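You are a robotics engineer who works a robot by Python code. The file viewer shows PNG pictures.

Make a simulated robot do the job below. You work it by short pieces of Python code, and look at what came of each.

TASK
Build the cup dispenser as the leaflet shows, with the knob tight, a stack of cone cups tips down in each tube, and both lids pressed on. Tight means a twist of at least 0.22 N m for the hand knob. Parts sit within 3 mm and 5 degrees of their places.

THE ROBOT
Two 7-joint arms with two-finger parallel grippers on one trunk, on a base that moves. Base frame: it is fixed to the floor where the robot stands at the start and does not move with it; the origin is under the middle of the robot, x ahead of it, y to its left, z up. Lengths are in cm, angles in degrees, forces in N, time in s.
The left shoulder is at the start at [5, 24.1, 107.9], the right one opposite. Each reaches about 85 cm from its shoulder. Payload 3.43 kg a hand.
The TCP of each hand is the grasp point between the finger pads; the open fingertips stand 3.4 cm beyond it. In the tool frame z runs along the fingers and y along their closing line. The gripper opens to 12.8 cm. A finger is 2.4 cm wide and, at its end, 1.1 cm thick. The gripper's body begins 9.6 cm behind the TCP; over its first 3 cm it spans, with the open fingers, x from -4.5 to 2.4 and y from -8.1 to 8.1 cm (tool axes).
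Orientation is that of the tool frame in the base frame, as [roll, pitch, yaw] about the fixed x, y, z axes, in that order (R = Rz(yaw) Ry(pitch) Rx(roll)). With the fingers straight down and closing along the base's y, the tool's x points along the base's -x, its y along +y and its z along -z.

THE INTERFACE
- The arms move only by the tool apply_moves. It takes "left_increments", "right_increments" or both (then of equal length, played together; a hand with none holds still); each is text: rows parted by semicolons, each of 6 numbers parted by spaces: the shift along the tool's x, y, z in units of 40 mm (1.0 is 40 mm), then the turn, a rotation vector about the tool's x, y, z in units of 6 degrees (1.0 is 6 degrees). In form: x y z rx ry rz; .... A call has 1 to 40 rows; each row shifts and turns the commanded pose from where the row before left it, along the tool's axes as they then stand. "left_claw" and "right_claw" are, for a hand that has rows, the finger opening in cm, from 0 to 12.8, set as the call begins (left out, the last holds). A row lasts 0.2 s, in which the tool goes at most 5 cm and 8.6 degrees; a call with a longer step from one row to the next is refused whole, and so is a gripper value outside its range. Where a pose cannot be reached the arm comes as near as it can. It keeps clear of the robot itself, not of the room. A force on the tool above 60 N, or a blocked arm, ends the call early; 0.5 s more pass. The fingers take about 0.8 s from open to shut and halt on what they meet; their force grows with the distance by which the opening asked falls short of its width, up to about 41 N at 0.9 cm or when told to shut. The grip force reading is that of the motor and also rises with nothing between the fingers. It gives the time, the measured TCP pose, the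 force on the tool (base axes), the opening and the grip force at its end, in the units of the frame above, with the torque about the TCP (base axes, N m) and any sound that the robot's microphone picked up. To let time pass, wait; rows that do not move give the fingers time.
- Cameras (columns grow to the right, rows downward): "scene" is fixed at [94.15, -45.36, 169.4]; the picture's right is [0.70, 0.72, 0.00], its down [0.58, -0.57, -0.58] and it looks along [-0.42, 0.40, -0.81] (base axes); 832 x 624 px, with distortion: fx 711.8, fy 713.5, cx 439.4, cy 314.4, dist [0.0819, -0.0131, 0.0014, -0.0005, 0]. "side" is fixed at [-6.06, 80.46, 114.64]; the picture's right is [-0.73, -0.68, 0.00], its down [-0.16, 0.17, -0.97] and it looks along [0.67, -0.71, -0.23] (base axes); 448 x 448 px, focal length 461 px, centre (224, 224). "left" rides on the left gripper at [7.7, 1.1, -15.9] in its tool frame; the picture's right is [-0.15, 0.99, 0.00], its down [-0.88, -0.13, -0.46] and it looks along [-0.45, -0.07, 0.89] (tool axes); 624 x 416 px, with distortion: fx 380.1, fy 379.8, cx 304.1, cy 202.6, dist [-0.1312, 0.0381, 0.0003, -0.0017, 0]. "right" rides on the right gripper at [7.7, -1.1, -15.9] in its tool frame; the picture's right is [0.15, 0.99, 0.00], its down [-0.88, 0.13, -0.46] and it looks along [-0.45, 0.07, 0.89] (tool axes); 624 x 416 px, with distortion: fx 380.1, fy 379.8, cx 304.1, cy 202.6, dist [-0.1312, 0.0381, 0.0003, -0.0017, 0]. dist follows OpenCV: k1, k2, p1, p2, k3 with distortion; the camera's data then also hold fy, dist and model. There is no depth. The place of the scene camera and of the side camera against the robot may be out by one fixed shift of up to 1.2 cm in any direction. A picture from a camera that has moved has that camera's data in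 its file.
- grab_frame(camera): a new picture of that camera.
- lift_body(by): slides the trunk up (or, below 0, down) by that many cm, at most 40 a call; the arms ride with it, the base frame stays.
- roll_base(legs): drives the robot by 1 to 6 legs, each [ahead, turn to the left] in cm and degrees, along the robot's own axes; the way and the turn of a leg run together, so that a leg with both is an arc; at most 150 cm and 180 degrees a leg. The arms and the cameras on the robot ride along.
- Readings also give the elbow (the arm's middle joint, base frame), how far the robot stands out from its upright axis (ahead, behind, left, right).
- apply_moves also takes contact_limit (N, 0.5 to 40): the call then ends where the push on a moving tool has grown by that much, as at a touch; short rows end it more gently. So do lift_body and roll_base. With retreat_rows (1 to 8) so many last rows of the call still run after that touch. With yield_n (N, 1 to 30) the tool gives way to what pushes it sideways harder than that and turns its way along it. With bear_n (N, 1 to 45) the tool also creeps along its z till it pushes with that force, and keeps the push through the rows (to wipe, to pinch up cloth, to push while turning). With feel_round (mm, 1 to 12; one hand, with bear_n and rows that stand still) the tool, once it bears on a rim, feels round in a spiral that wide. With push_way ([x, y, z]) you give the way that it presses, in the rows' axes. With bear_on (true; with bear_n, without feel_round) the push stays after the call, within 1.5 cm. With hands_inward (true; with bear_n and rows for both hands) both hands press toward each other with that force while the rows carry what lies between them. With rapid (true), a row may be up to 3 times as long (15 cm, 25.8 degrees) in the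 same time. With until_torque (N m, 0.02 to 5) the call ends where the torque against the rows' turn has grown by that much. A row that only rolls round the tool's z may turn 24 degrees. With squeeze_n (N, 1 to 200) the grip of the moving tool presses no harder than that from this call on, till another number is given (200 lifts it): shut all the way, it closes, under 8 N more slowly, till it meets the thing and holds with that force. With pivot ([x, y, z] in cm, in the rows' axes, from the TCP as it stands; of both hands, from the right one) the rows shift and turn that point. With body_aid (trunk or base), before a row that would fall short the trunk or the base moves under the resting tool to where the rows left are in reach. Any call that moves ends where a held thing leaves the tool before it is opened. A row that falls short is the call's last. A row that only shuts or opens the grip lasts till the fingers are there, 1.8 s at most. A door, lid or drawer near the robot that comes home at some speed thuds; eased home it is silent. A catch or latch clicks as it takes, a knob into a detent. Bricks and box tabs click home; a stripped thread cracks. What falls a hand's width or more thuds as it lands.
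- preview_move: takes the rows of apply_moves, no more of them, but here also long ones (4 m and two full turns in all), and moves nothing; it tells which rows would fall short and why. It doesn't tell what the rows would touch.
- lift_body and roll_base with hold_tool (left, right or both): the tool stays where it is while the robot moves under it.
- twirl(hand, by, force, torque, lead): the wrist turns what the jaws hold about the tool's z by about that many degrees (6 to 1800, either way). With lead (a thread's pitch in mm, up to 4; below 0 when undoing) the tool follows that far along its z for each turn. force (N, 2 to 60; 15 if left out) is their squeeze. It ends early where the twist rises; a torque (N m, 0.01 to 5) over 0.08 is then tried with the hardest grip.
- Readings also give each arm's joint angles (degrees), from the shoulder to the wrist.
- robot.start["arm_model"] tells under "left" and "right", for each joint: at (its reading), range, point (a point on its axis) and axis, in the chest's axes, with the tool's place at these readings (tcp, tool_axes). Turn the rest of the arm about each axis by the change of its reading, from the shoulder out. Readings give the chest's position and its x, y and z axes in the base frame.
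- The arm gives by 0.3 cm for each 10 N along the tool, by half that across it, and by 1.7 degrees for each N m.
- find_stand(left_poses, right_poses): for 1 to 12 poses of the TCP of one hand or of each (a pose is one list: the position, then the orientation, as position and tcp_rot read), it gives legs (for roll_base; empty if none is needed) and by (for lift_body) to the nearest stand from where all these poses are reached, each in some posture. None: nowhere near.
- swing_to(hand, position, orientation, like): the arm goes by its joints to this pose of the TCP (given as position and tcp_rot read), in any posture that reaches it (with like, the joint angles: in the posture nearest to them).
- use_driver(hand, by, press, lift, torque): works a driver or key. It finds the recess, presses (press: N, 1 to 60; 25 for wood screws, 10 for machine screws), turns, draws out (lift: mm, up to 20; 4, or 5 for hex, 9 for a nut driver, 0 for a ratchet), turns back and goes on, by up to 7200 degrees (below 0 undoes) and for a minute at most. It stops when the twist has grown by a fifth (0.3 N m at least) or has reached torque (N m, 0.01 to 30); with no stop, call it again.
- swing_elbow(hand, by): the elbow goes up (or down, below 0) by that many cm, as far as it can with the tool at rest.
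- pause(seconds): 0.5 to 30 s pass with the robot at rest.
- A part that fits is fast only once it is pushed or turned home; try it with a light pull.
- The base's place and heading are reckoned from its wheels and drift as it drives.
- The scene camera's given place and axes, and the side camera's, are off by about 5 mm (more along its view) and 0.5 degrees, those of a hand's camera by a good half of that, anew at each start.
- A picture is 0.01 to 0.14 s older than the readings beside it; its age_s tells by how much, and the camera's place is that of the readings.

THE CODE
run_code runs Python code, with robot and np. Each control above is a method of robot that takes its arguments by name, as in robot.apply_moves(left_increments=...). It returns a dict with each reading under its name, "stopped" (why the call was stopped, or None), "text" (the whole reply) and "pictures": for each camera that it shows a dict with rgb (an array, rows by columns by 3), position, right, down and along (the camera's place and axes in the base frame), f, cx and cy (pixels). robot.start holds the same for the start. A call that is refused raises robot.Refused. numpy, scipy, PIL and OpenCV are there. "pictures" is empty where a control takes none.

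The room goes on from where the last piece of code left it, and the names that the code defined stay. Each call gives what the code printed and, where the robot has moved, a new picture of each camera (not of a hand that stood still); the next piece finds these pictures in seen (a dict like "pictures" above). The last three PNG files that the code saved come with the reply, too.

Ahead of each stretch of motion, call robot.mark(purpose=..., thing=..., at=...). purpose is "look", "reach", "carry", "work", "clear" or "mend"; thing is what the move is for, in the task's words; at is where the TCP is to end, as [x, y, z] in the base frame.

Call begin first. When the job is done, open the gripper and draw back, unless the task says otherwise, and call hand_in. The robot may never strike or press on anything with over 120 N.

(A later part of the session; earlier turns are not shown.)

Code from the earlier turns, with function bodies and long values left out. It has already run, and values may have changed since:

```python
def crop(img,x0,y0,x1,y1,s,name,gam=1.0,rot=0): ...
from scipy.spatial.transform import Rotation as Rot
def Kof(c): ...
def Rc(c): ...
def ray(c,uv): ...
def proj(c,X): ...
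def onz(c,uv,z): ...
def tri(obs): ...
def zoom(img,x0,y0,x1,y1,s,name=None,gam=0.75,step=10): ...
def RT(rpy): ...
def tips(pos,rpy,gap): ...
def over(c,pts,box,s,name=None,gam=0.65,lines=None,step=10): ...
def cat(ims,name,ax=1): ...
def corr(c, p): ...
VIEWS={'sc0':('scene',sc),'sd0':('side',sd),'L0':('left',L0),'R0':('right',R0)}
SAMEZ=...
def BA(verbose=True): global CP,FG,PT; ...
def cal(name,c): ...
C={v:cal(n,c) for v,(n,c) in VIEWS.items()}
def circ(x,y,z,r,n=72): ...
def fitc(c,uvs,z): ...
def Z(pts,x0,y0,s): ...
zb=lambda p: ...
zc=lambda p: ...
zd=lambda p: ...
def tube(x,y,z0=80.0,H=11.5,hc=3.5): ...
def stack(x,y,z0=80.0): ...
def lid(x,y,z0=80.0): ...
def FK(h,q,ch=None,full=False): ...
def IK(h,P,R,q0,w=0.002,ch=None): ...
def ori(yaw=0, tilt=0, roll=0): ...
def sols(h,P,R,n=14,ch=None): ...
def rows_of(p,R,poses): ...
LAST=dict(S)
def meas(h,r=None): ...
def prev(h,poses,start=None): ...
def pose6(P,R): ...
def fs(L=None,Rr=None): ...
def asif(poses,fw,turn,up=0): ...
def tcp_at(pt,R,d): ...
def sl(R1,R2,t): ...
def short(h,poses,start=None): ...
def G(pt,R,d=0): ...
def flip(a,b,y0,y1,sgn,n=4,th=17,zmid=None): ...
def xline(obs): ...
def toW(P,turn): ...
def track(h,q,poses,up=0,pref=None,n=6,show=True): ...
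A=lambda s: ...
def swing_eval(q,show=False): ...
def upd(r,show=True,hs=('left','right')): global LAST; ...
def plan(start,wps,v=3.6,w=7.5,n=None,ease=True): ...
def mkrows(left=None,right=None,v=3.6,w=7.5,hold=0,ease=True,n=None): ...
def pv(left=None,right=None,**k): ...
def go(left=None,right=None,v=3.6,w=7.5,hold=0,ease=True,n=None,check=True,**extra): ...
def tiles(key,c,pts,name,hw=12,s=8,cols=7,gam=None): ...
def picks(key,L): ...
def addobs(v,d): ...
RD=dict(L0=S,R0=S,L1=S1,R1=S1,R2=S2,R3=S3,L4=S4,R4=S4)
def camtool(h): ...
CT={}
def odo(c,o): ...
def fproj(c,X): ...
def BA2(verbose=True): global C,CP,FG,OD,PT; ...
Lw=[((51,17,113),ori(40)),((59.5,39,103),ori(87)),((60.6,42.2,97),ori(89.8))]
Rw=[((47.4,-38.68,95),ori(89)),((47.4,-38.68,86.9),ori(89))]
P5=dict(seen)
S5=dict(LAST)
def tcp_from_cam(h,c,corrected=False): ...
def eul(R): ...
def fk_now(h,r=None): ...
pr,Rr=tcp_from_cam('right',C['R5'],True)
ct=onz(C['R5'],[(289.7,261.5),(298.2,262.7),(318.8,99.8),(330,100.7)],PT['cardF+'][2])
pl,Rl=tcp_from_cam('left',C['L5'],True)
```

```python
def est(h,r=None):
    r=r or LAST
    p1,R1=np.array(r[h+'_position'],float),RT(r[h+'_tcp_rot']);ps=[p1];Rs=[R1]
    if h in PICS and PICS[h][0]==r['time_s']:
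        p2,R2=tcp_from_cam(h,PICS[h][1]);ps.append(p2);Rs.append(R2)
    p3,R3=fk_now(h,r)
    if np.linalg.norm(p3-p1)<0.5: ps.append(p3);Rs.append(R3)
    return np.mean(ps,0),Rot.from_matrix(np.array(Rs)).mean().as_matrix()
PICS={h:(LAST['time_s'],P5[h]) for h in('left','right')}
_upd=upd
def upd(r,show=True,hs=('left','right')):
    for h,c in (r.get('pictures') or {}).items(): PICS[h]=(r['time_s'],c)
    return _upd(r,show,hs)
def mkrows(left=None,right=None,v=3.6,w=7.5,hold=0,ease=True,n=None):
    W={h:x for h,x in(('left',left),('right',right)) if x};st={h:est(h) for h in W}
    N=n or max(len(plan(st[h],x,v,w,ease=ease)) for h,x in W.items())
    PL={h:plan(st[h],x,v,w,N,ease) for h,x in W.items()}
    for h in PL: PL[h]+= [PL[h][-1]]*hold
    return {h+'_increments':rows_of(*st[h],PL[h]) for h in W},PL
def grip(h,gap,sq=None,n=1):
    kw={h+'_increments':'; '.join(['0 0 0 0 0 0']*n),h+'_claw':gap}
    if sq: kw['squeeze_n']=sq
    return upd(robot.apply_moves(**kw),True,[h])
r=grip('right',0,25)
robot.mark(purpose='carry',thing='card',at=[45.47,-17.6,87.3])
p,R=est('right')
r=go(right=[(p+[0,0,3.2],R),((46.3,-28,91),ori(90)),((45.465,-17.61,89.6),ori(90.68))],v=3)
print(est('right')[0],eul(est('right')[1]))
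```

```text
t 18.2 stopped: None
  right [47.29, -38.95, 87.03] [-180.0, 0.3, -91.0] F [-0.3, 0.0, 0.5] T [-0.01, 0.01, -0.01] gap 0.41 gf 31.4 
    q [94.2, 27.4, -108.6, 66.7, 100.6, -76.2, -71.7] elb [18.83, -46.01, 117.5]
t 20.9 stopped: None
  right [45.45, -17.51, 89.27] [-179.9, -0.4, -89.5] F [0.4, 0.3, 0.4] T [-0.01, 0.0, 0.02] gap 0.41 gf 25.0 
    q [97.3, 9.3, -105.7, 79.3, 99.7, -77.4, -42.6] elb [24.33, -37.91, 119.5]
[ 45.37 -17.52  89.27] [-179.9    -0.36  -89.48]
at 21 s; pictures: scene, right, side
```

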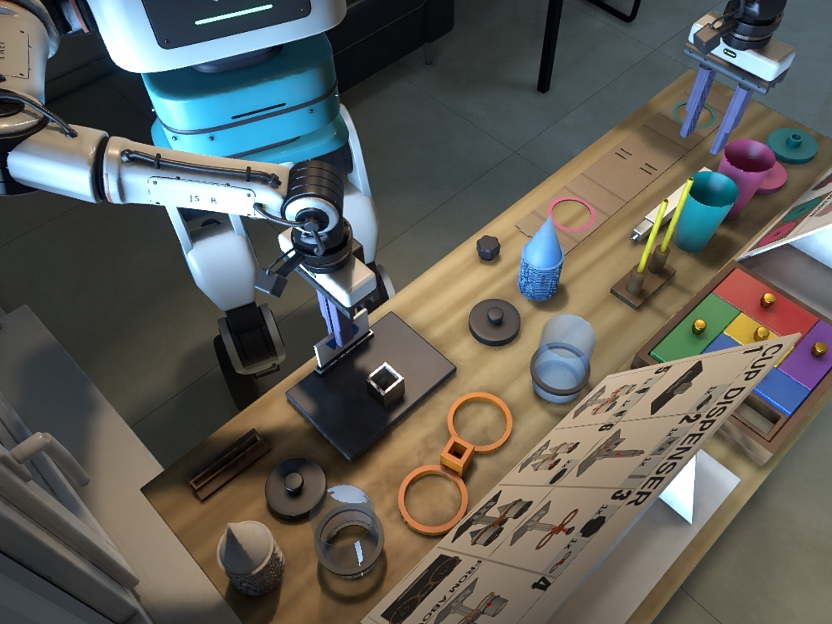

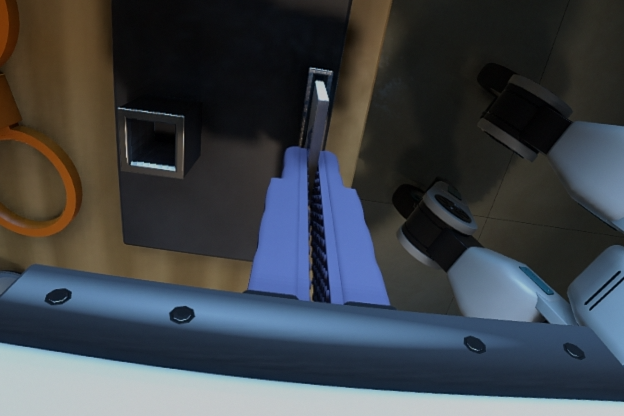

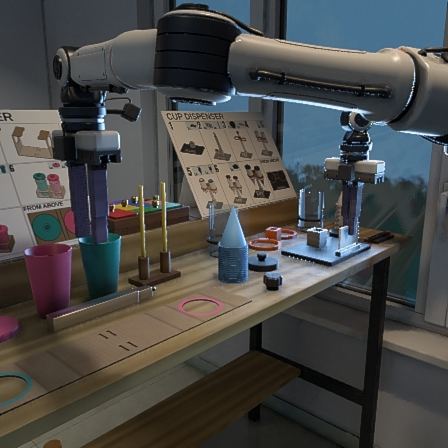

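```python
P6=dict(seen);S6=dict(LAST)
def box(p,R,x0,x1,y0,y1,z0,z1):
    v=lambda x,y,z:np.array(p)+R@np.array([x,y,z])
    return [np.array([v(x0,y0,z),v(x1,y0,z),v(x1,y1,z),v(x0,y1,z),v(x0,y0,z)]) for z in(z0,z1)]+[np.array([v(x,y,z0),v(x,y,z1)]) for x in(x0,x1) for y in(y0,y1)]
def fixed(name,P): 
    d=dict(C['sc0' if name=='scene' else 'sd0']);d['rgb']=P[name]['rgb'];return d
cR=cal('right',P6['right']);p,R=tcp_from_cam('right',P6['right']);print(p,eul(R))
LN=box(p,R,-4.63,4.33,-.25,.25,1.09,6.09)+[np.array([PT[k] for k in('rA','rB','rC','rD','rA')]),np.array([PT[k] for k in('sB','sA','sD')])]
cat([over(cR,None,(290,55,350,165),8,None,0.55,LN),zoom(cR['rgb'],290,55,350,165,8,None,0.55),over(cR,None,(110,95,205,190),7,None,0.55,LN)],'a.png')
cat([over(fixed('scene',P6),None,(305,295,385,385),9,None,0.6,LN),zoom(P6['scene']['rgb'],305,295,385,385,9,None,0.6)],'b.png')
cat([over(fixed('side',P6),None,(320,215,375,270),12,None,0.6,LN),zoom(P6['side']['rgb'],320,215,375,270,12,None,0.6)],'c.png')
```

```text
[ 45.29 -17.53  89.29] [-179.9    -0.36  -89.51]
at 21 s; pictures: a.png, b.png, c.png
```

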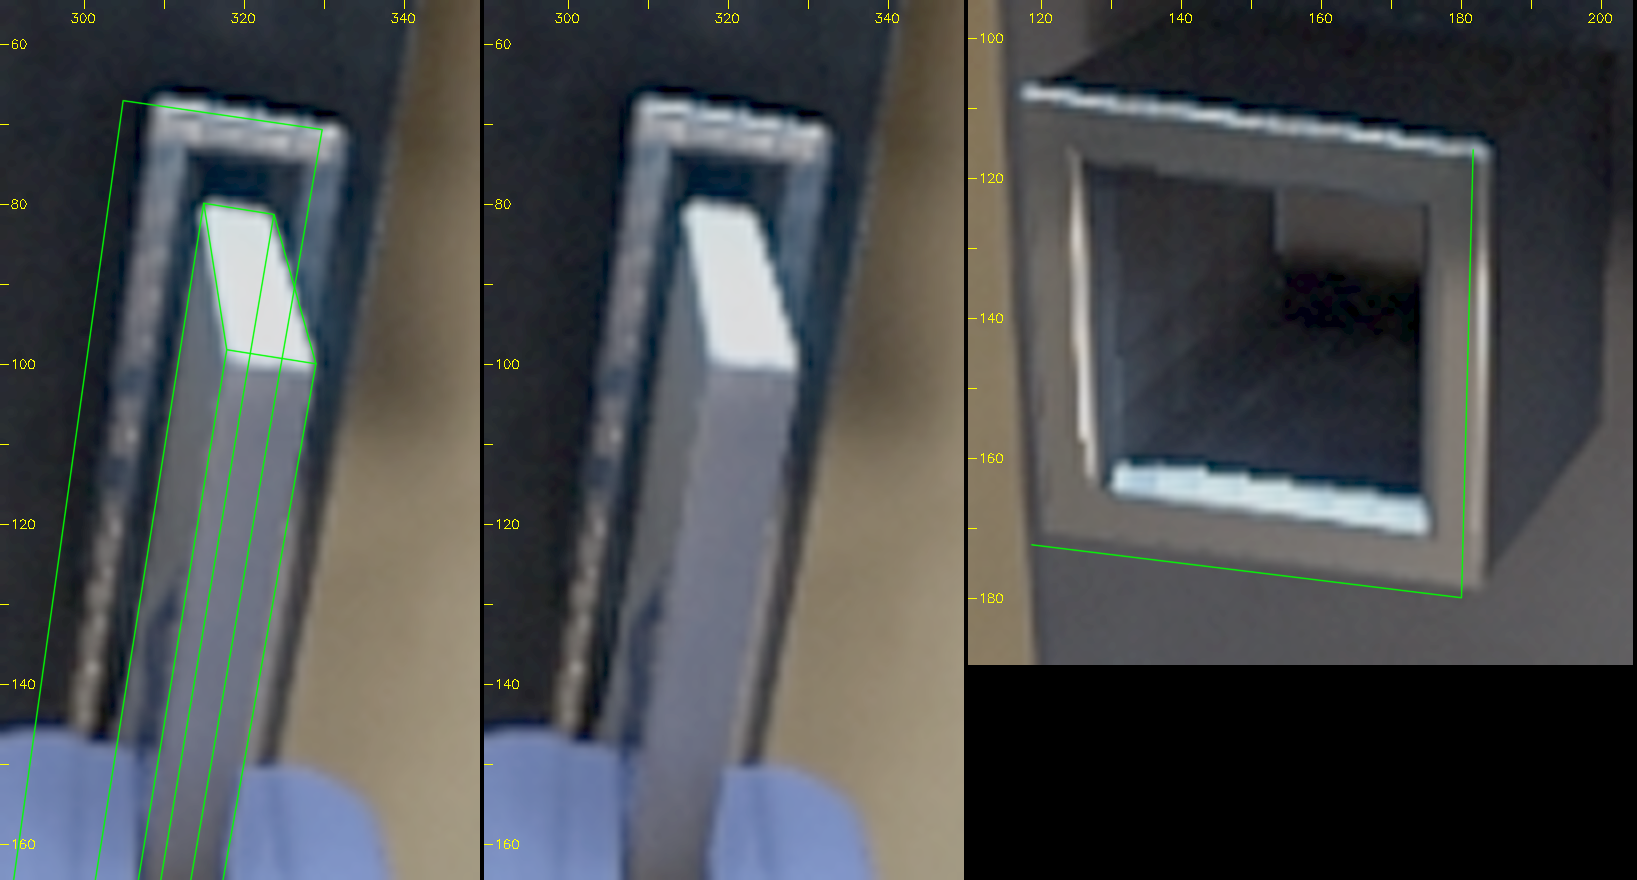

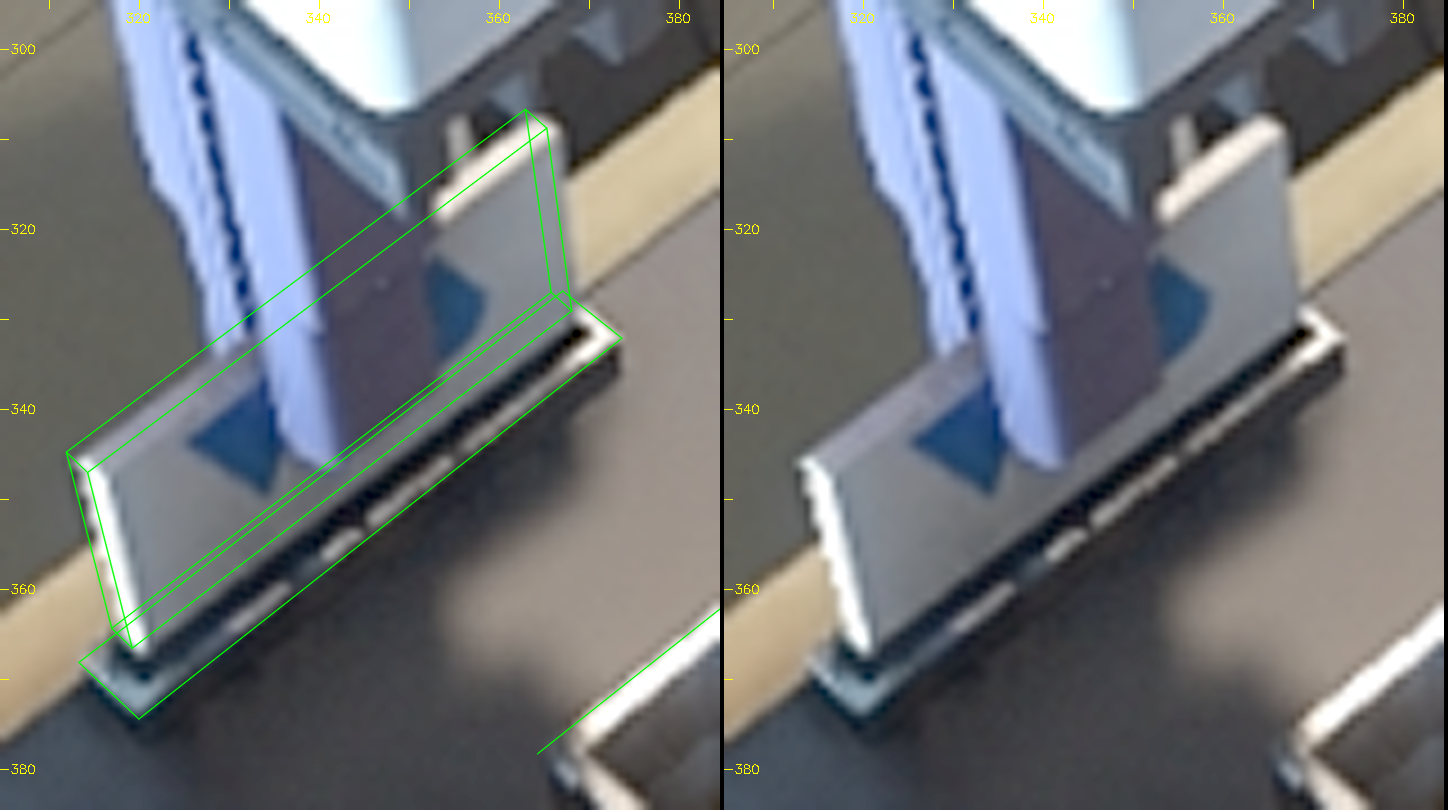

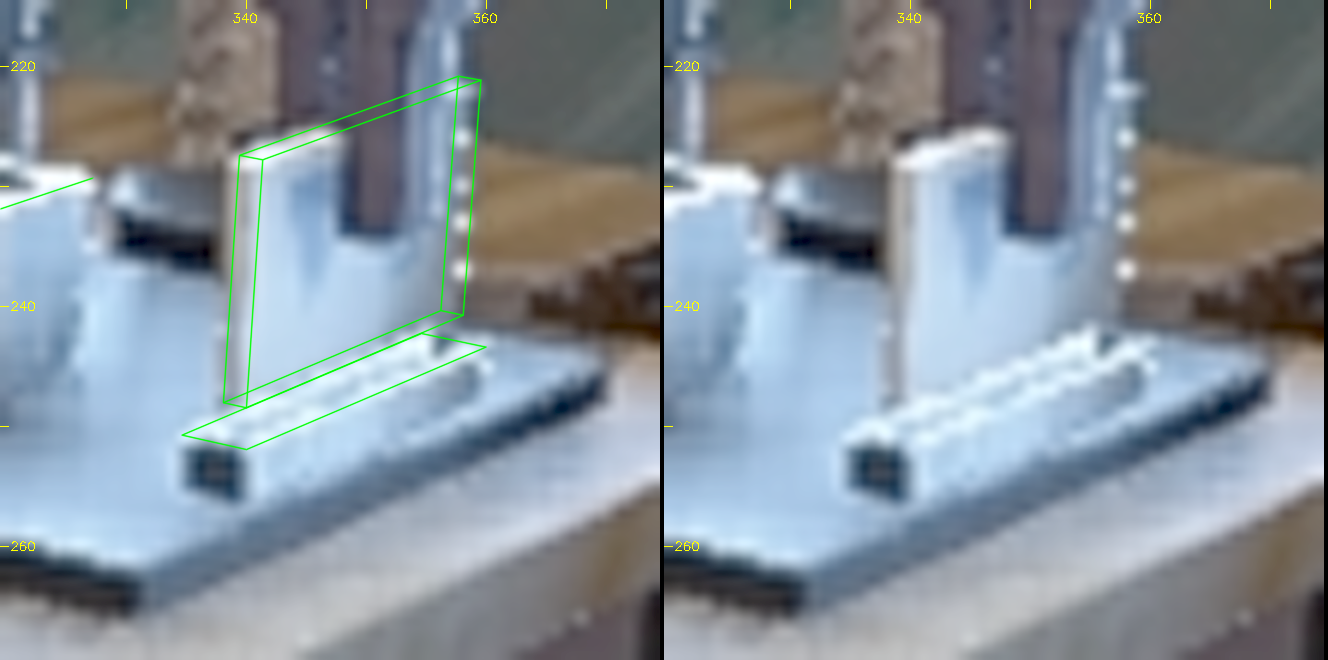

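```python
VIEWS.update(R6=('right',P6['right']));RD.update(R6=S6)
addobs('R6',{'rC':(308.3,65.8),'rD':(333.2,69.8),'sD':(184.7,115.2),'sA':(183.3,178.6),'sB':(119.2,170.3),'sC':(117,106.7)})
addobs('sc0',{'sC':(383.25,395.25)});SAMEZ[2].append('sC')
BA2(False)
p,R=tcp_from_cam('right',C['R6'],True);print(p,eul(R),est('right')[0])
slot=np.mean([PT[k] for k in('rA','rB','rC','rD')],0);print('slot',slot,'card bottom',p+R@[-.15,0,6.09])
print([PT[k] for k in('sA','sB','sC','sD')])
d=slot-(p+R@[-.15,0,6.09]);print(d)
```

```text
[ 45.39 -17.47  89.29] [-179.8    -0.31  -89.48] [ 45.37 -17.52  89.27]
slot [ 45.41 -17.48  82.5 ] card bottom [ 45.41 -17.36  83.2 ]
[array([ 52.33, -15.55,  85.33]), array([ 56.03, -15.48,  85.34]), array([ 56.05, -19.21,  85.33]), array([ 52.34, -19.29,  85.34])]
[ 0.   -0.12 -0.7 ]
at 21 s; pictures: none, as the robot has not moved
```

```python
p,R=est('right')
robot.mark(purpose='carry',thing='card',at=[45.38,-17.62,87.2])
r=go(right=[(p+[0,-.11,-.4],ori(90.65)),(p+[0,-.11,-2.5],ori(90.65))],v=0.4,ease=False,contact_limit=10)
print(r['text'][:300]);print(est('right')[0])
```

```text
t 22.9 stopped: stopped in row 7 (right hand): the force on the tool changed by as much as was asked; the commanded pose now lies on the row's line, as far along as the tool got
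  right [45.53, -17.7, 87.58] [179.6, 0.2, -89.4] F [-3.2, 0.3, 1.9] T [0.01, 0.18, -0.07] gap 0.41 gf 24.8 
    q [95.3, 9.1, -106.9, 77.9, 99.2, -75.7, -43.8] elb [24.28, -37.69, 118.31]
time_s: 22.9
left_position: [60.61, 42.37, 96.86]
left_tcp_rot: [179.9, -0.2, -90.1]
left_wrist_force: [0.2, -0.3, 0.5]
left_ft_torque: [0.02, -0.01, -0.01]
left_finger_gap: 4.23
left_gripper_force: 0.2
left_joint angles: [119.8, 76.7, -120.3, 69.3, -83.2, 91.4, -79.2]
left_elbow: [30.96, 46.27, 119
[ 45.55 -17.72  87.55]
at 23 s; pictures: scene, right, side
```

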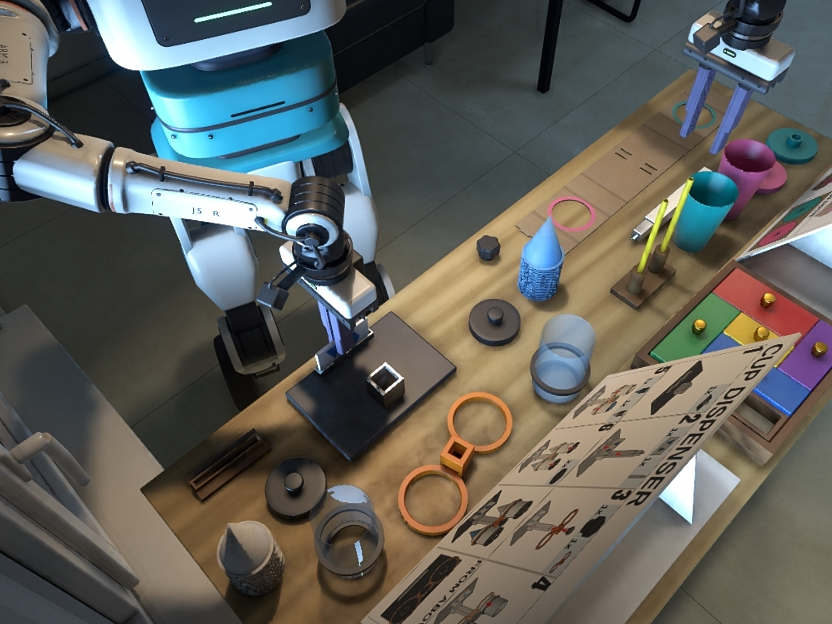

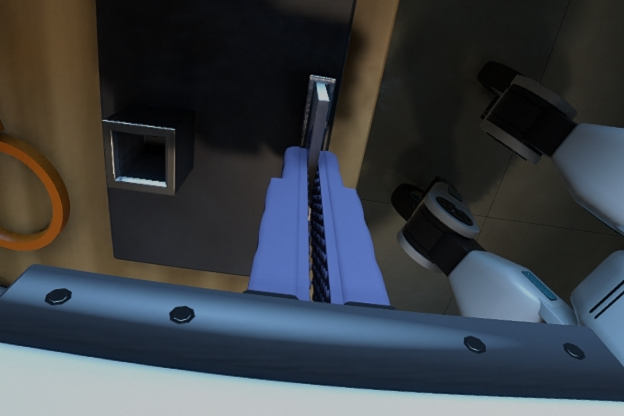

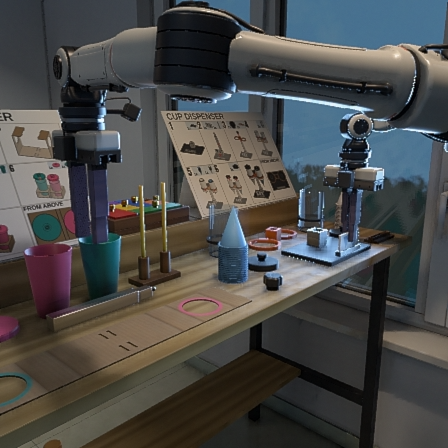

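```python
robot.mark(purpose='work',thing='card',at=[45.45,-17.7,87.3])
p,R=est('right')
d=R.T@np.array([-.1,0,0])/4
r=upd(robot.apply_moves(right_increments='%f %f 0 0 0 0; 0 0 0 0 0 0; 0 0 0 0 0 0; 0 0 0 0 0 0; 0 0 0 0 0 0'%(d[0],d[1]),bear_n=14),True,['right'])
print(est('right')[0]);print([l for l in r['text'].split('\n') if not l.startswith(('left','right_j'))])
```

```text
t 24.1 stopped: None
  right [45.5, -17.69, 87.57] [179.9, 0.2, -89.4] F [-4.1, -2.0, 14.8] T [0.01, 0.17, -0.03] gap 0.41 gf 25.5 
    q [95.1, 9.2, -106.8, 78.2, 98.8, -75.5, -43.5] elb [24.31, -37.96, 118.29]
[ 45.48 -17.67  87.52]
['time_s: 24.1', 'right_position: [45.5, -17.69, 87.57]', 'right_tcp_rot: [179.9, 0.2, -89.4]', 'right_wrist_force: [-4.1, -2.0, 14.8]', 'right_mean force: [-3.21, -1.34, 13.59]', 'right_ft_torque: [0.01, 0.17, -0.03]', 'right_finger_gap: 0.41', 'right_gripper_force: 25.5', 'right_elbow: [24.31, -37.96, 118.29]', "right joints allow a turn about the tool's z of: [220.0, -120.0]", 'trunk travel left (down, up): [-33.2, 6.9]', 'robot x, y, heading: [0.13, 0.1, -20.2]', 'stands out: [55.8, 28.0, 65.3, 33.9]', 'chest position: [-0.08, 0.07, 116.07]', 'chest axes: [[0.9396, -0.3423, 0.0014], [0.3423, 0.9396, 0.0002], [-0.0014, 0.0003, 1.0]]']
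at 24 s; pictures: scene, side
```

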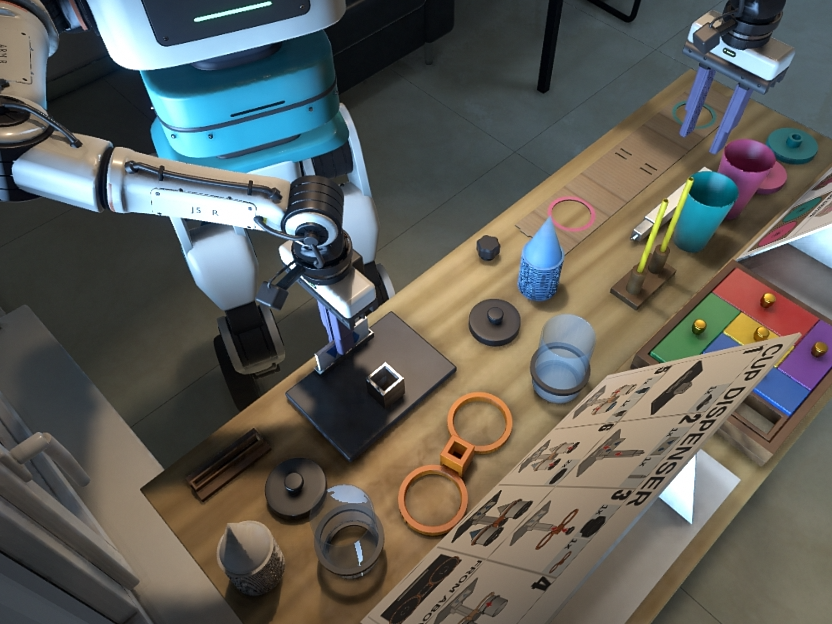

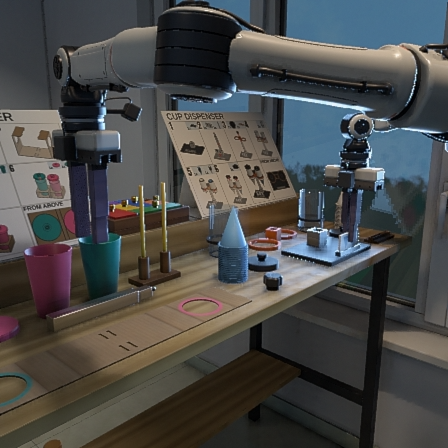

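```python
Z0='0 0 0 0 0 0'
def zr(n): return '; '.join([Z0]*n)
def brief(r): print([l for l in r['text'].split('\n') if not l.startswith(('left_p','left_t','left_j','left_e','right_p','right_t','right_j','right_e','chest','stands','robot x','trunk','left_wrist','right_wrist','left_f','right_f','left_g','right_g'))])
r=upd(robot.apply_moves(right_increments=zr(5),bear_n=28,squeeze_n=200),True,['right']);brief(r)
print(est('right')[0])
c=robot.grab_frame(camera='right');print(c.keys() if hasattr(c,'keys') else c)
```

```text
t 25.3 stopped: None
  right [45.5, -17.68, 87.55] [179.8, 0.1, -89.3] F [-5.7, -2.8, 27.2] T [-0.05, 0.29, -0.18] gap 0.39 gf 40.5 
    q [94.9, 9.1, -106.6, 77.8, 98.7, -75.6, -43.8] elb [24.22, -37.73, 118.26]
['time_s: 25.3', 'left_mean force: [0.15, 0.2, 0.22]', 'right_mean force: [-4.9, -2.43, 25.34]', "right joints allow a turn about the tool's z of: [220.0, -120.0]"]
[ 45.54 -17.73  87.56]
dict_keys(['stopped', 'text', 'taken', 'pictures'])
at 25 s; pictures: scene, side
```

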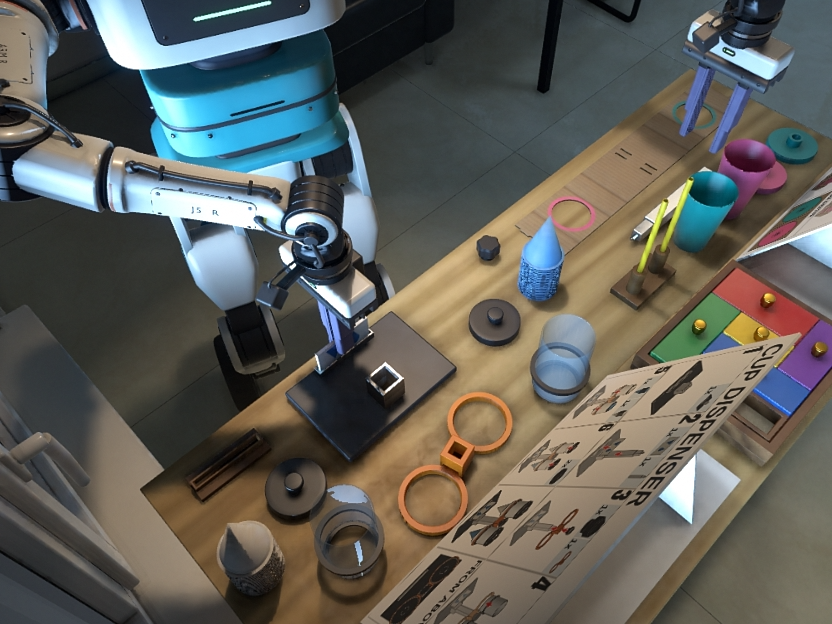

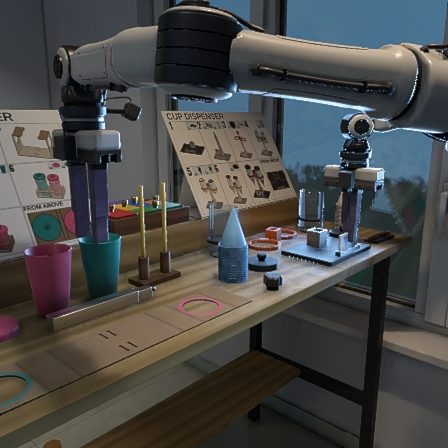

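```python
p,R=est('right')
robot.mark(purpose='clear',thing='card',at=[45.5,-17.7,92])
r=upd(robot.apply_moves(right_increments=zr(2)+'; 0 0 -0.3 0 0 0; 0 0 -0.7 0 0 0',right_claw=5.2),True,['right'])
hub=PT['hub'];print(hub)
Rh=ori(15.5,35,180);fwd=np.array([np.cos(np.radians(15.5)),np.sin(np.radians(15.5)),0])
tipH=np.array([hub[0],hub[1],82.05])+0.5*fwd;gH=tcp_at(tipH,Rh,3.4);print(gH)
robot.mark(purpose='reach',thing='ring bracket',at=list(gH))
wp=[((53,-18,95),ori(8,12,-120)),(gH+[-1,-.3,5.5],Rh)]
r=go(right=wp)
```

```text
t 28.2 stopped: None
  right [45.41, -17.58, 90.08] [179.8, 0.0, -89.0] F [0.3, -0.2, -0.9] T [-0.02, 0.02, 0.01] gap 5.19 gf 0.1 
    q [97.2, 9.7, -104.5, 79.1, 99.7, -78.6, -43.6] elb [24.3, -37.91, 119.4]
[ 67.67 -16.94  83.39]
[ 66.27 -17.32  84.84]
t 32.0 stopped: None
  right [65.46, -17.71, 90.64] [179.9, -35.1, 15.2] F [0.7, 0.3, -0.5] T [-0.05, -0.03, 0.01] gap 5.19 gf 0.0 
    q [88.1, 2.9, -100.8, 53.6, 82.9, -46.5, -159.1] elb [25.69, -34.52, 114.73]
at 32 s; pictures: scene, right, side
```

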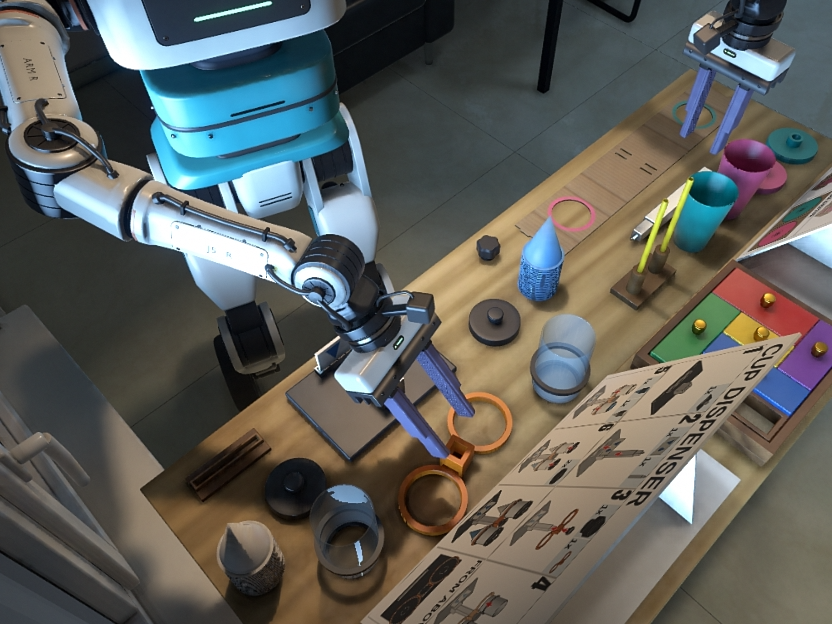

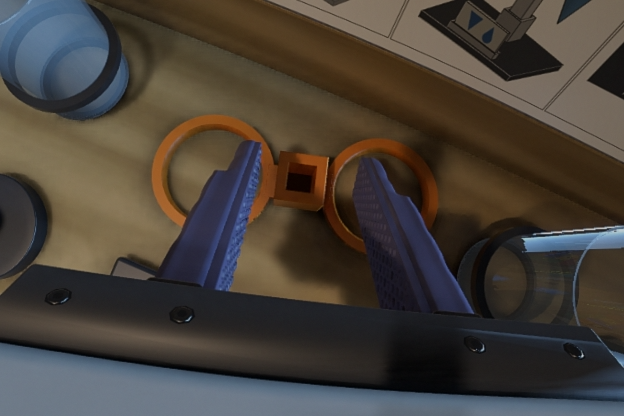

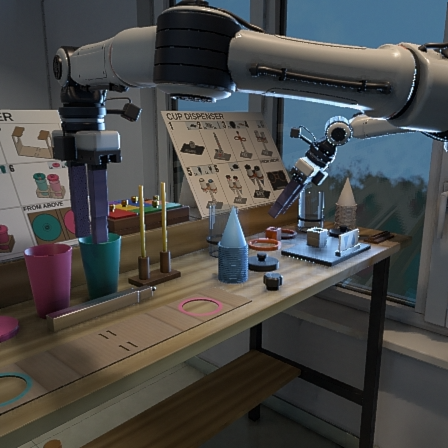

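```python
P7=dict(seen);S7=dict(LAST)
cR=cal('right',P7['right'])
def sq(c,yaw,a,z):
    R=Rot.from_euler('z',yaw,degrees=True).as_matrix();return np.array([np.array([c[0],c[1],z])+R@[sx*a,sy*a,0] for sx,sy in((1,1),(1,-1),(-1,-1),(-1,1),(1,1))])
u=np.array([-np.sin(np.radians(15.5)),np.cos(np.radians(15.5))])
LN=[sq(hub,15.5,1.6,83.39),sq(hub,15.5,.95,83.39),sq(hub,15.5,1.6,80.2)]+[circ(*(hub[:2]+s*6.23*u),81.15,r) for s in(1,-1) for r in(3.62,4.44)]
over(cR,None,(140,100,450,270),5,'a.png',0.6,LN)
cat([zoom(cR['rgb'],260,140,345,225,9,None,0.55),zoom(cR['rgb'],400,0,624,130,4,None,0.55)],'b.png')
```

```text
at 32 s; pictures: a.png, b.png
```

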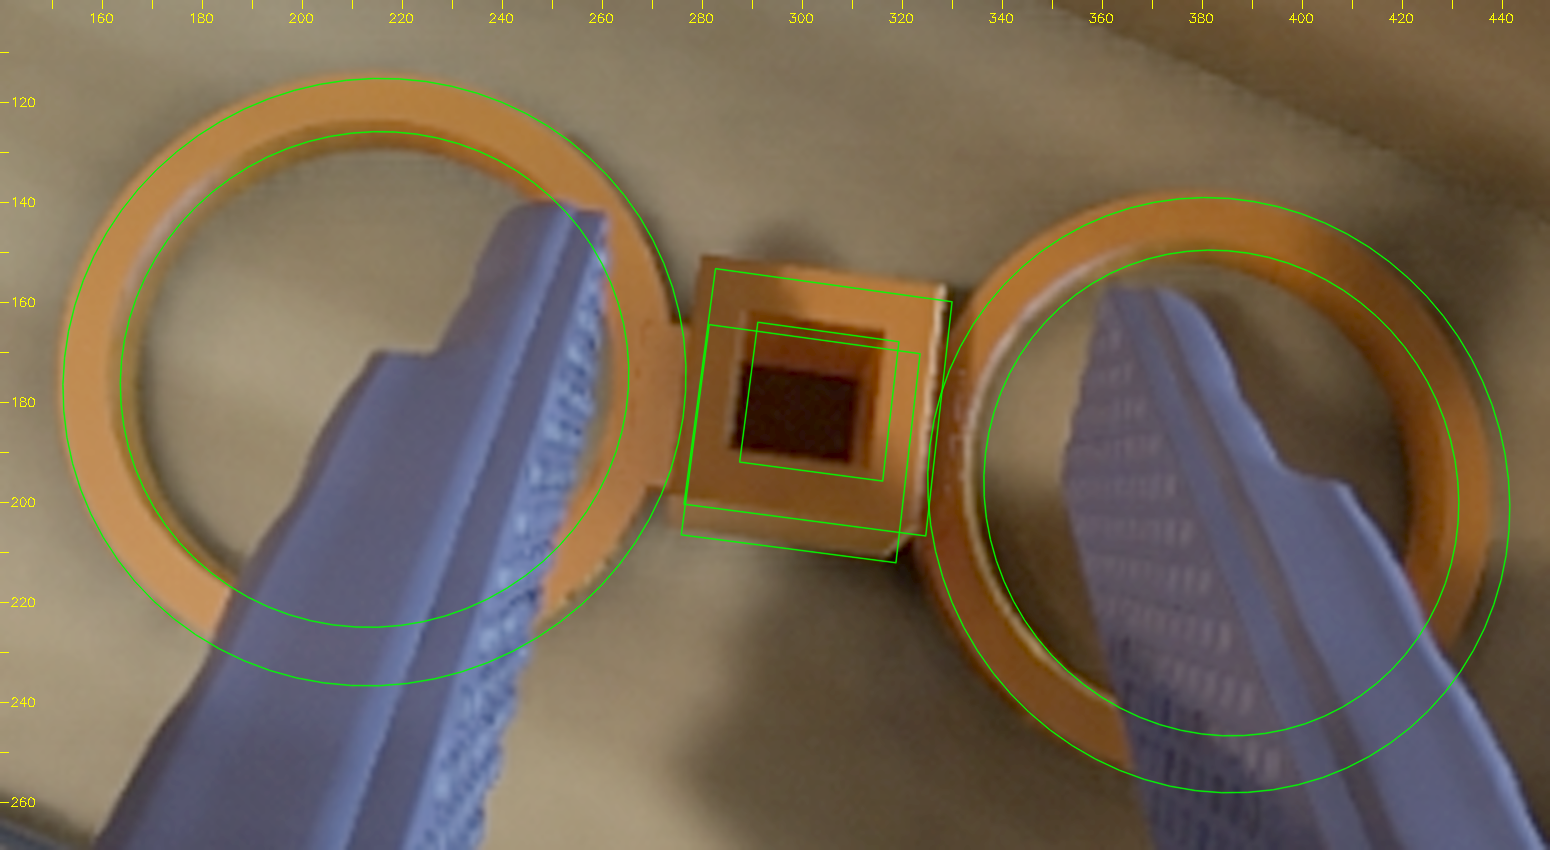

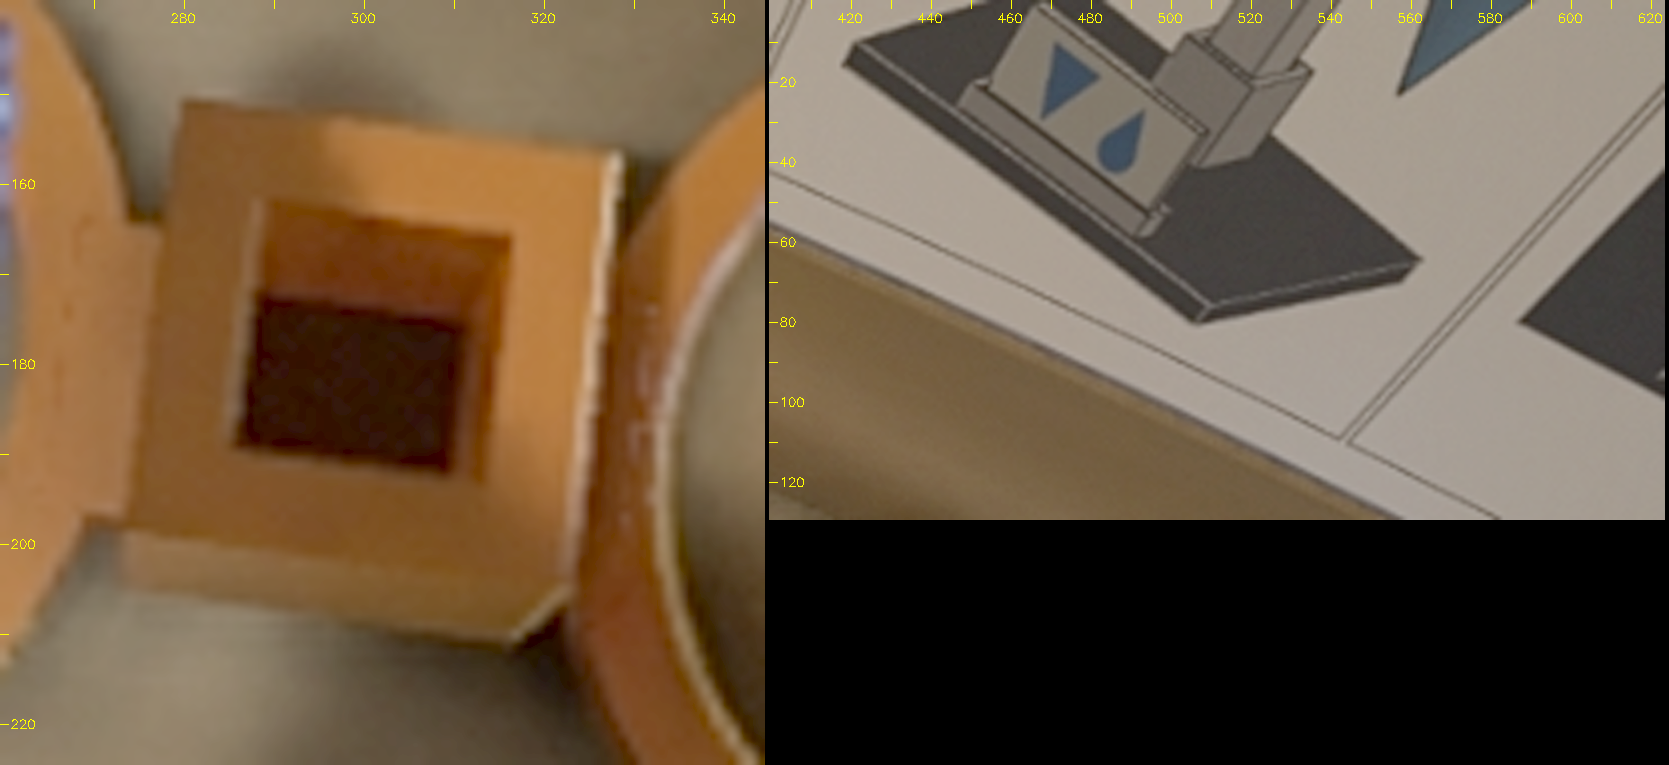

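```python
hc=onz(cR,[(279.7,150.4),(328.5,156),(323,204.6),(273.3,198.2)],83.39);hi=onz(cR,[(288.8,161.4),(316.5,165.5),(313.5,193.3),(285.3,189)],83.39)
def sqfit(X):
    c=X.mean(0);d=X[:,:2]-c[:2];a=np.angle(np.mean(np.exp(4j*(np.arctan2(d[:,1],d[:,0])-np.pi/4))))/4
    return c,np.degrees(a),np.linalg.norm(d,axis=1).mean()*np.sqrt(2)
print(sqfit(hc),sqfit(hi))
pc,Rcam=tcp_from_cam('right',P7['right']);pe,Re=est('right');print(pc,pe,eul(Rcam))
hubc=(hc.mean(0)+hi.mean(0))/2+(pe-pc);print(hubc)
hubc[:2]=0.65*hubc[:2]+0.35*hub[:2]
Rh=ori(15.6,35,180)
gH=tcp_at(np.array([hubc[0],hubc[1],82.1])+0.5*fwd,Rh,3.4);print(gH)
r=go(right=[(gH+[0,0,2.5],Rh),(gH,Rh)],v=1.6,contact_limit=8,right_claw=4.8)
print(est('right')[0])
```

```text
(array([ 67.78, -16.74,  83.39]), np.float64(15.933878449529299), np.float64(3.289906449713537)) (array([ 67.76, -16.73,  83.39]), np.float64(15.288848933535522), np.float64(1.8796749756035154))
[ 65.45 -17.45  90.67] [ 65.42 -17.79  90.6 ] [-179.87  -35.33   15.15]
[ 67.75 -17.07  83.32]
[ 66.32 -17.42  84.89]
t 34.7 stopped: None
  right [66.31, -17.55, 84.61] [-179.8, -35.2, 15.6] F [0.1, 0.1, 0.2] T [-0.01, 0.0, 0.0] gap 4.77 gf 0.1 
    q [80.8, -1.7, -100.2, 43.4, 82.2, -42.1, -165.2] elb [25.95, -32.28, 110.89]
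[ 66.3  -17.56  84.64]
at 35 s; pictures: scene, right, side
```

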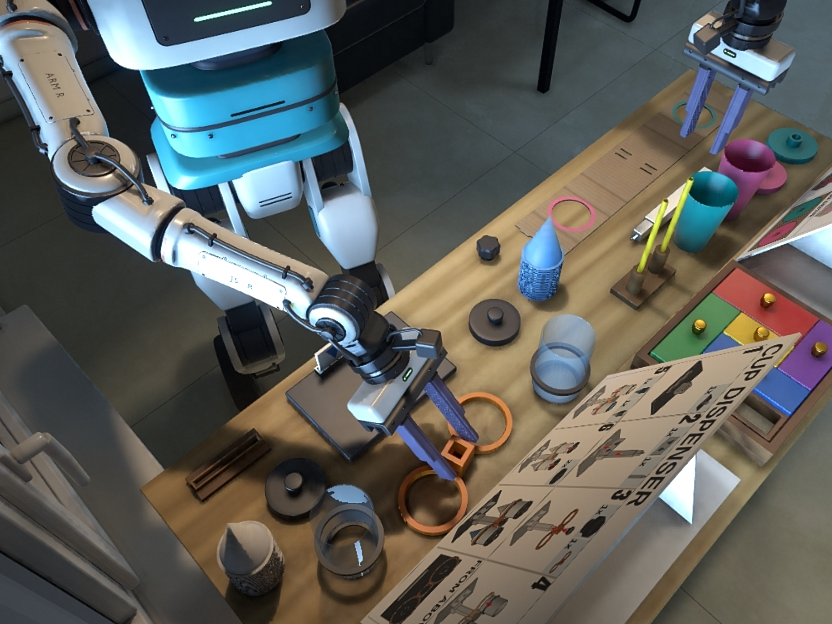

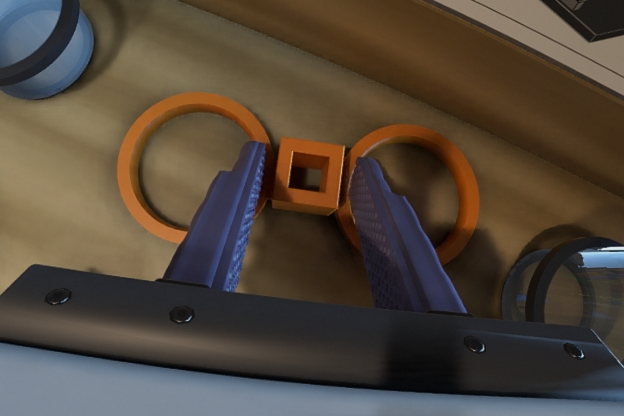

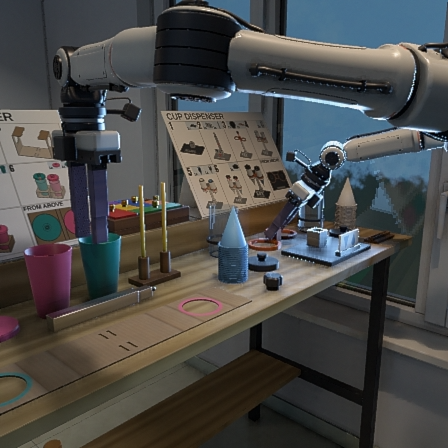

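```python
P8=dict(seen);S8=dict(LAST)
p,R=est('right');d=R.T@np.array([0,0.05,0.15])/4
r=upd(robot.apply_moves(right_increments='%f %f %f 0 0 0; '%tuple(d)+zr(3),right_claw=0,squeeze_n=200),True,['right'])
P9={'right':r['pictures'].get('right')} if r.get('pictures') else None;S9=dict(LAST)
pg,Rg=est('right');print(pg,eul(Rg),r.get('pictures',{}).keys())
if P9 is None or P9['right'] is None: P9=robot.grab_frame(camera='right')['pictures']
Rw=ori(4,35,180);pw=tcp_at((56.5,-36,106),Rw,3)
robot.mark(purpose='carry',thing='ring bracket',at=list(pw))
r=go(right=[(pg+[-.3,0,5],Rg),(pg+[-5,-6,17],ori(11,35,180)),(pw,Rw)])
```

```text
t 35.8 stopped: None
  right [66.3, -17.29, 84.89] [-179.7, -35.3, 15.6] F [-0.3, 0.4, 0.8] T [0.02, -0.08, 0.05] gap 3.2 gf 41.4 
    q [81.0, -1.5, -100.2, 44.0, 82.0, -42.2, -164.8] elb [26.24, -32.2, 110.89]
[ 66.26 -17.38  84.87] [-179.79  -35.26   15.64] dict_keys([])
t 38.7 stopped: None
  right [54.99, -36.0, 108.43] [-180.0, -34.5, 3.9] F [-0.1, 0.0, -0.2] T [-0.05, 0.0, -0.02] gap 3.2 gf 40.9 
    q [108.3, 36.0, -96.0, 82.7, 90.0, -65.1, -154.8] elb [14.16, -48.79, 124.08]
at 39 s; pictures: scene, right, side
```

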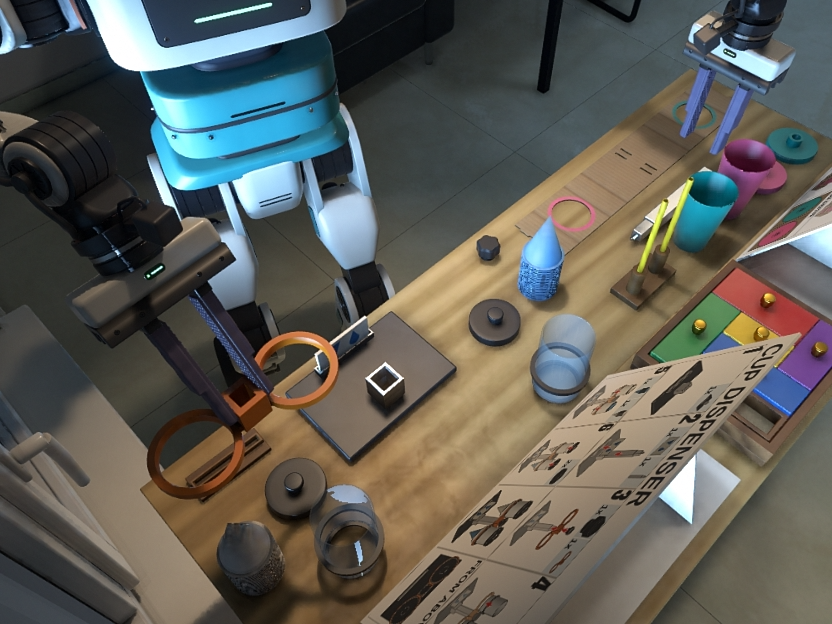

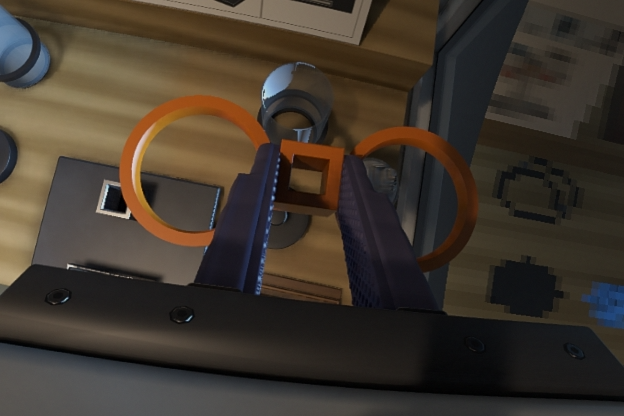

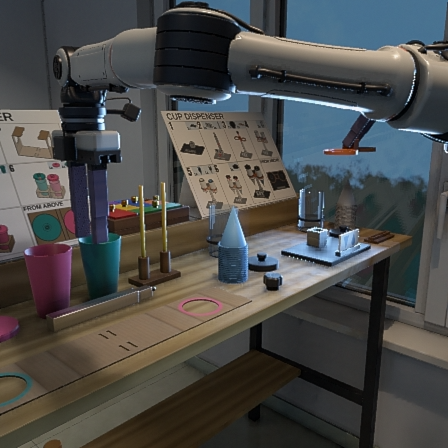

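```python
P10=dict(seen);S10=dict(LAST)
robot.mark(purpose='reach',thing='post',at=[60.66,42.25,83.95])
print(est('left')[0])
Rp=ori(89.78)
r=go(left=[((60.66,42.25,93),Rp),((60.66,42.25,83.95),Rp)],v=2.6,left_claw=3.6)
print(est('left')[0],eul(est('left')[1]))
```

```text
[60.62 42.33 96.81]
t 40.5 stopped: None
  left [60.61, 42.21, 84.19] [179.8, -0.2, -90.1] F [-0.2, 0.5, -0.6] T [-0.03, -0.01, -0.01] gap 3.6 gf 0.1 
    q [101.6, 74.9, -122.8, 67.8, -78.4, 71.5, -80.0] elb [32.25, 45.52, 117.03]
[60.63 42.18 84.09] [179.79  -0.17 -90.1 ]
at 40 s; pictures: scene, left, side
```

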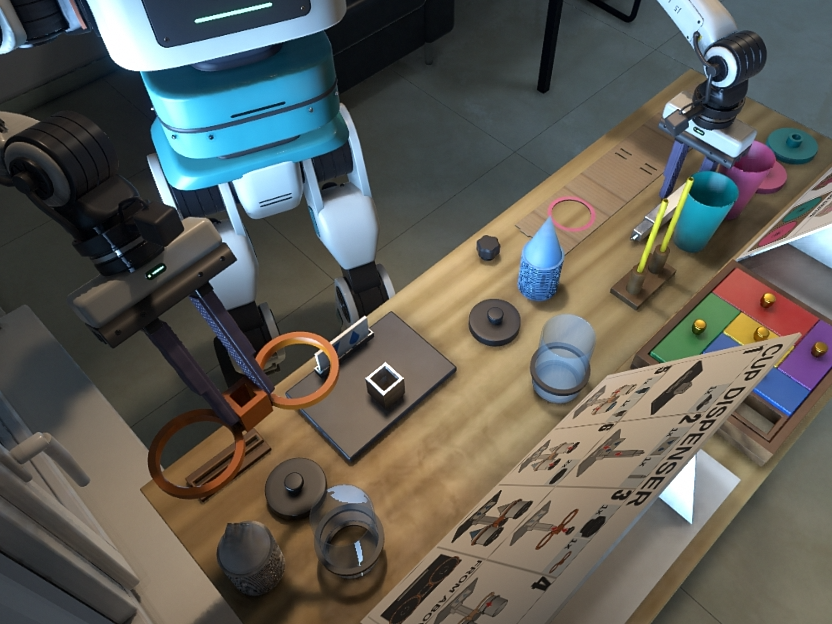

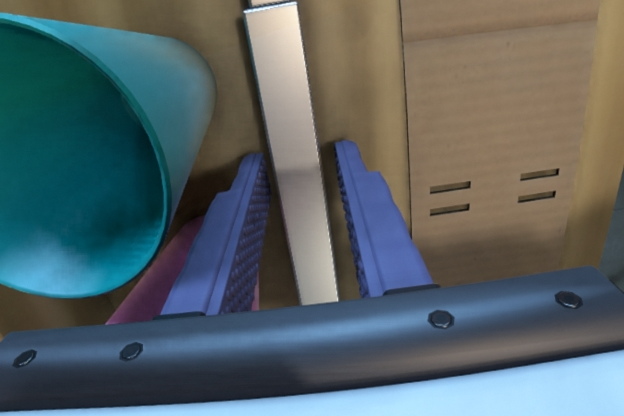

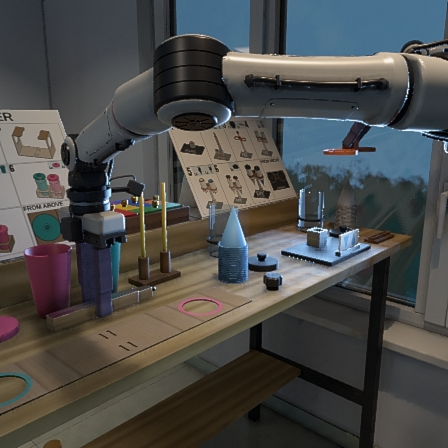

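```python
P11=dict(seen);S11=dict(LAST)
p,R=est('left');d=R.T@np.array([0.03,0,-0.25])/4
r=upd(robot.apply_moves(left_increments='%f %f %f 0 0 0; '%tuple(d)+zr(3),left_claw=0,squeeze_n=200),True,['left'])
P12=robot.grab_frame(camera='left')['pictures'];S12=dict(LAST);PICS['left']=(LAST['time_s'],P12['left'])
print(est('left')[0],eul(est('left')[1]))
tiles('L12',cal('left',P12['left']),{k:PT[k] for k in('s1a','s1b','s3a','s3b','s4a','s4b','postSh')},'a.png',hw=16,s=6)
zoom(P12['left']['rgb'],220,0,380,320,4,'b.png',0.8)
```

```text
t 41.4 stopped: None
  left [60.59, 42.26, 83.84] [-179.8, 0.3, -90.2] F [-0.3, 0.1, 2.9] T [0.01, 0.02, 0.02] gap 2.34 gf 41.1 
    q [101.4, 75.2, -122.8, 68.4, -79.0, 70.8, -79.5] elb [32.1, 45.24, 117.07]
[60.59 42.25 83.82] [-179.79    0.17  -90.15]
at 41 s; pictures: scene, left, side, a.png, b.png
```

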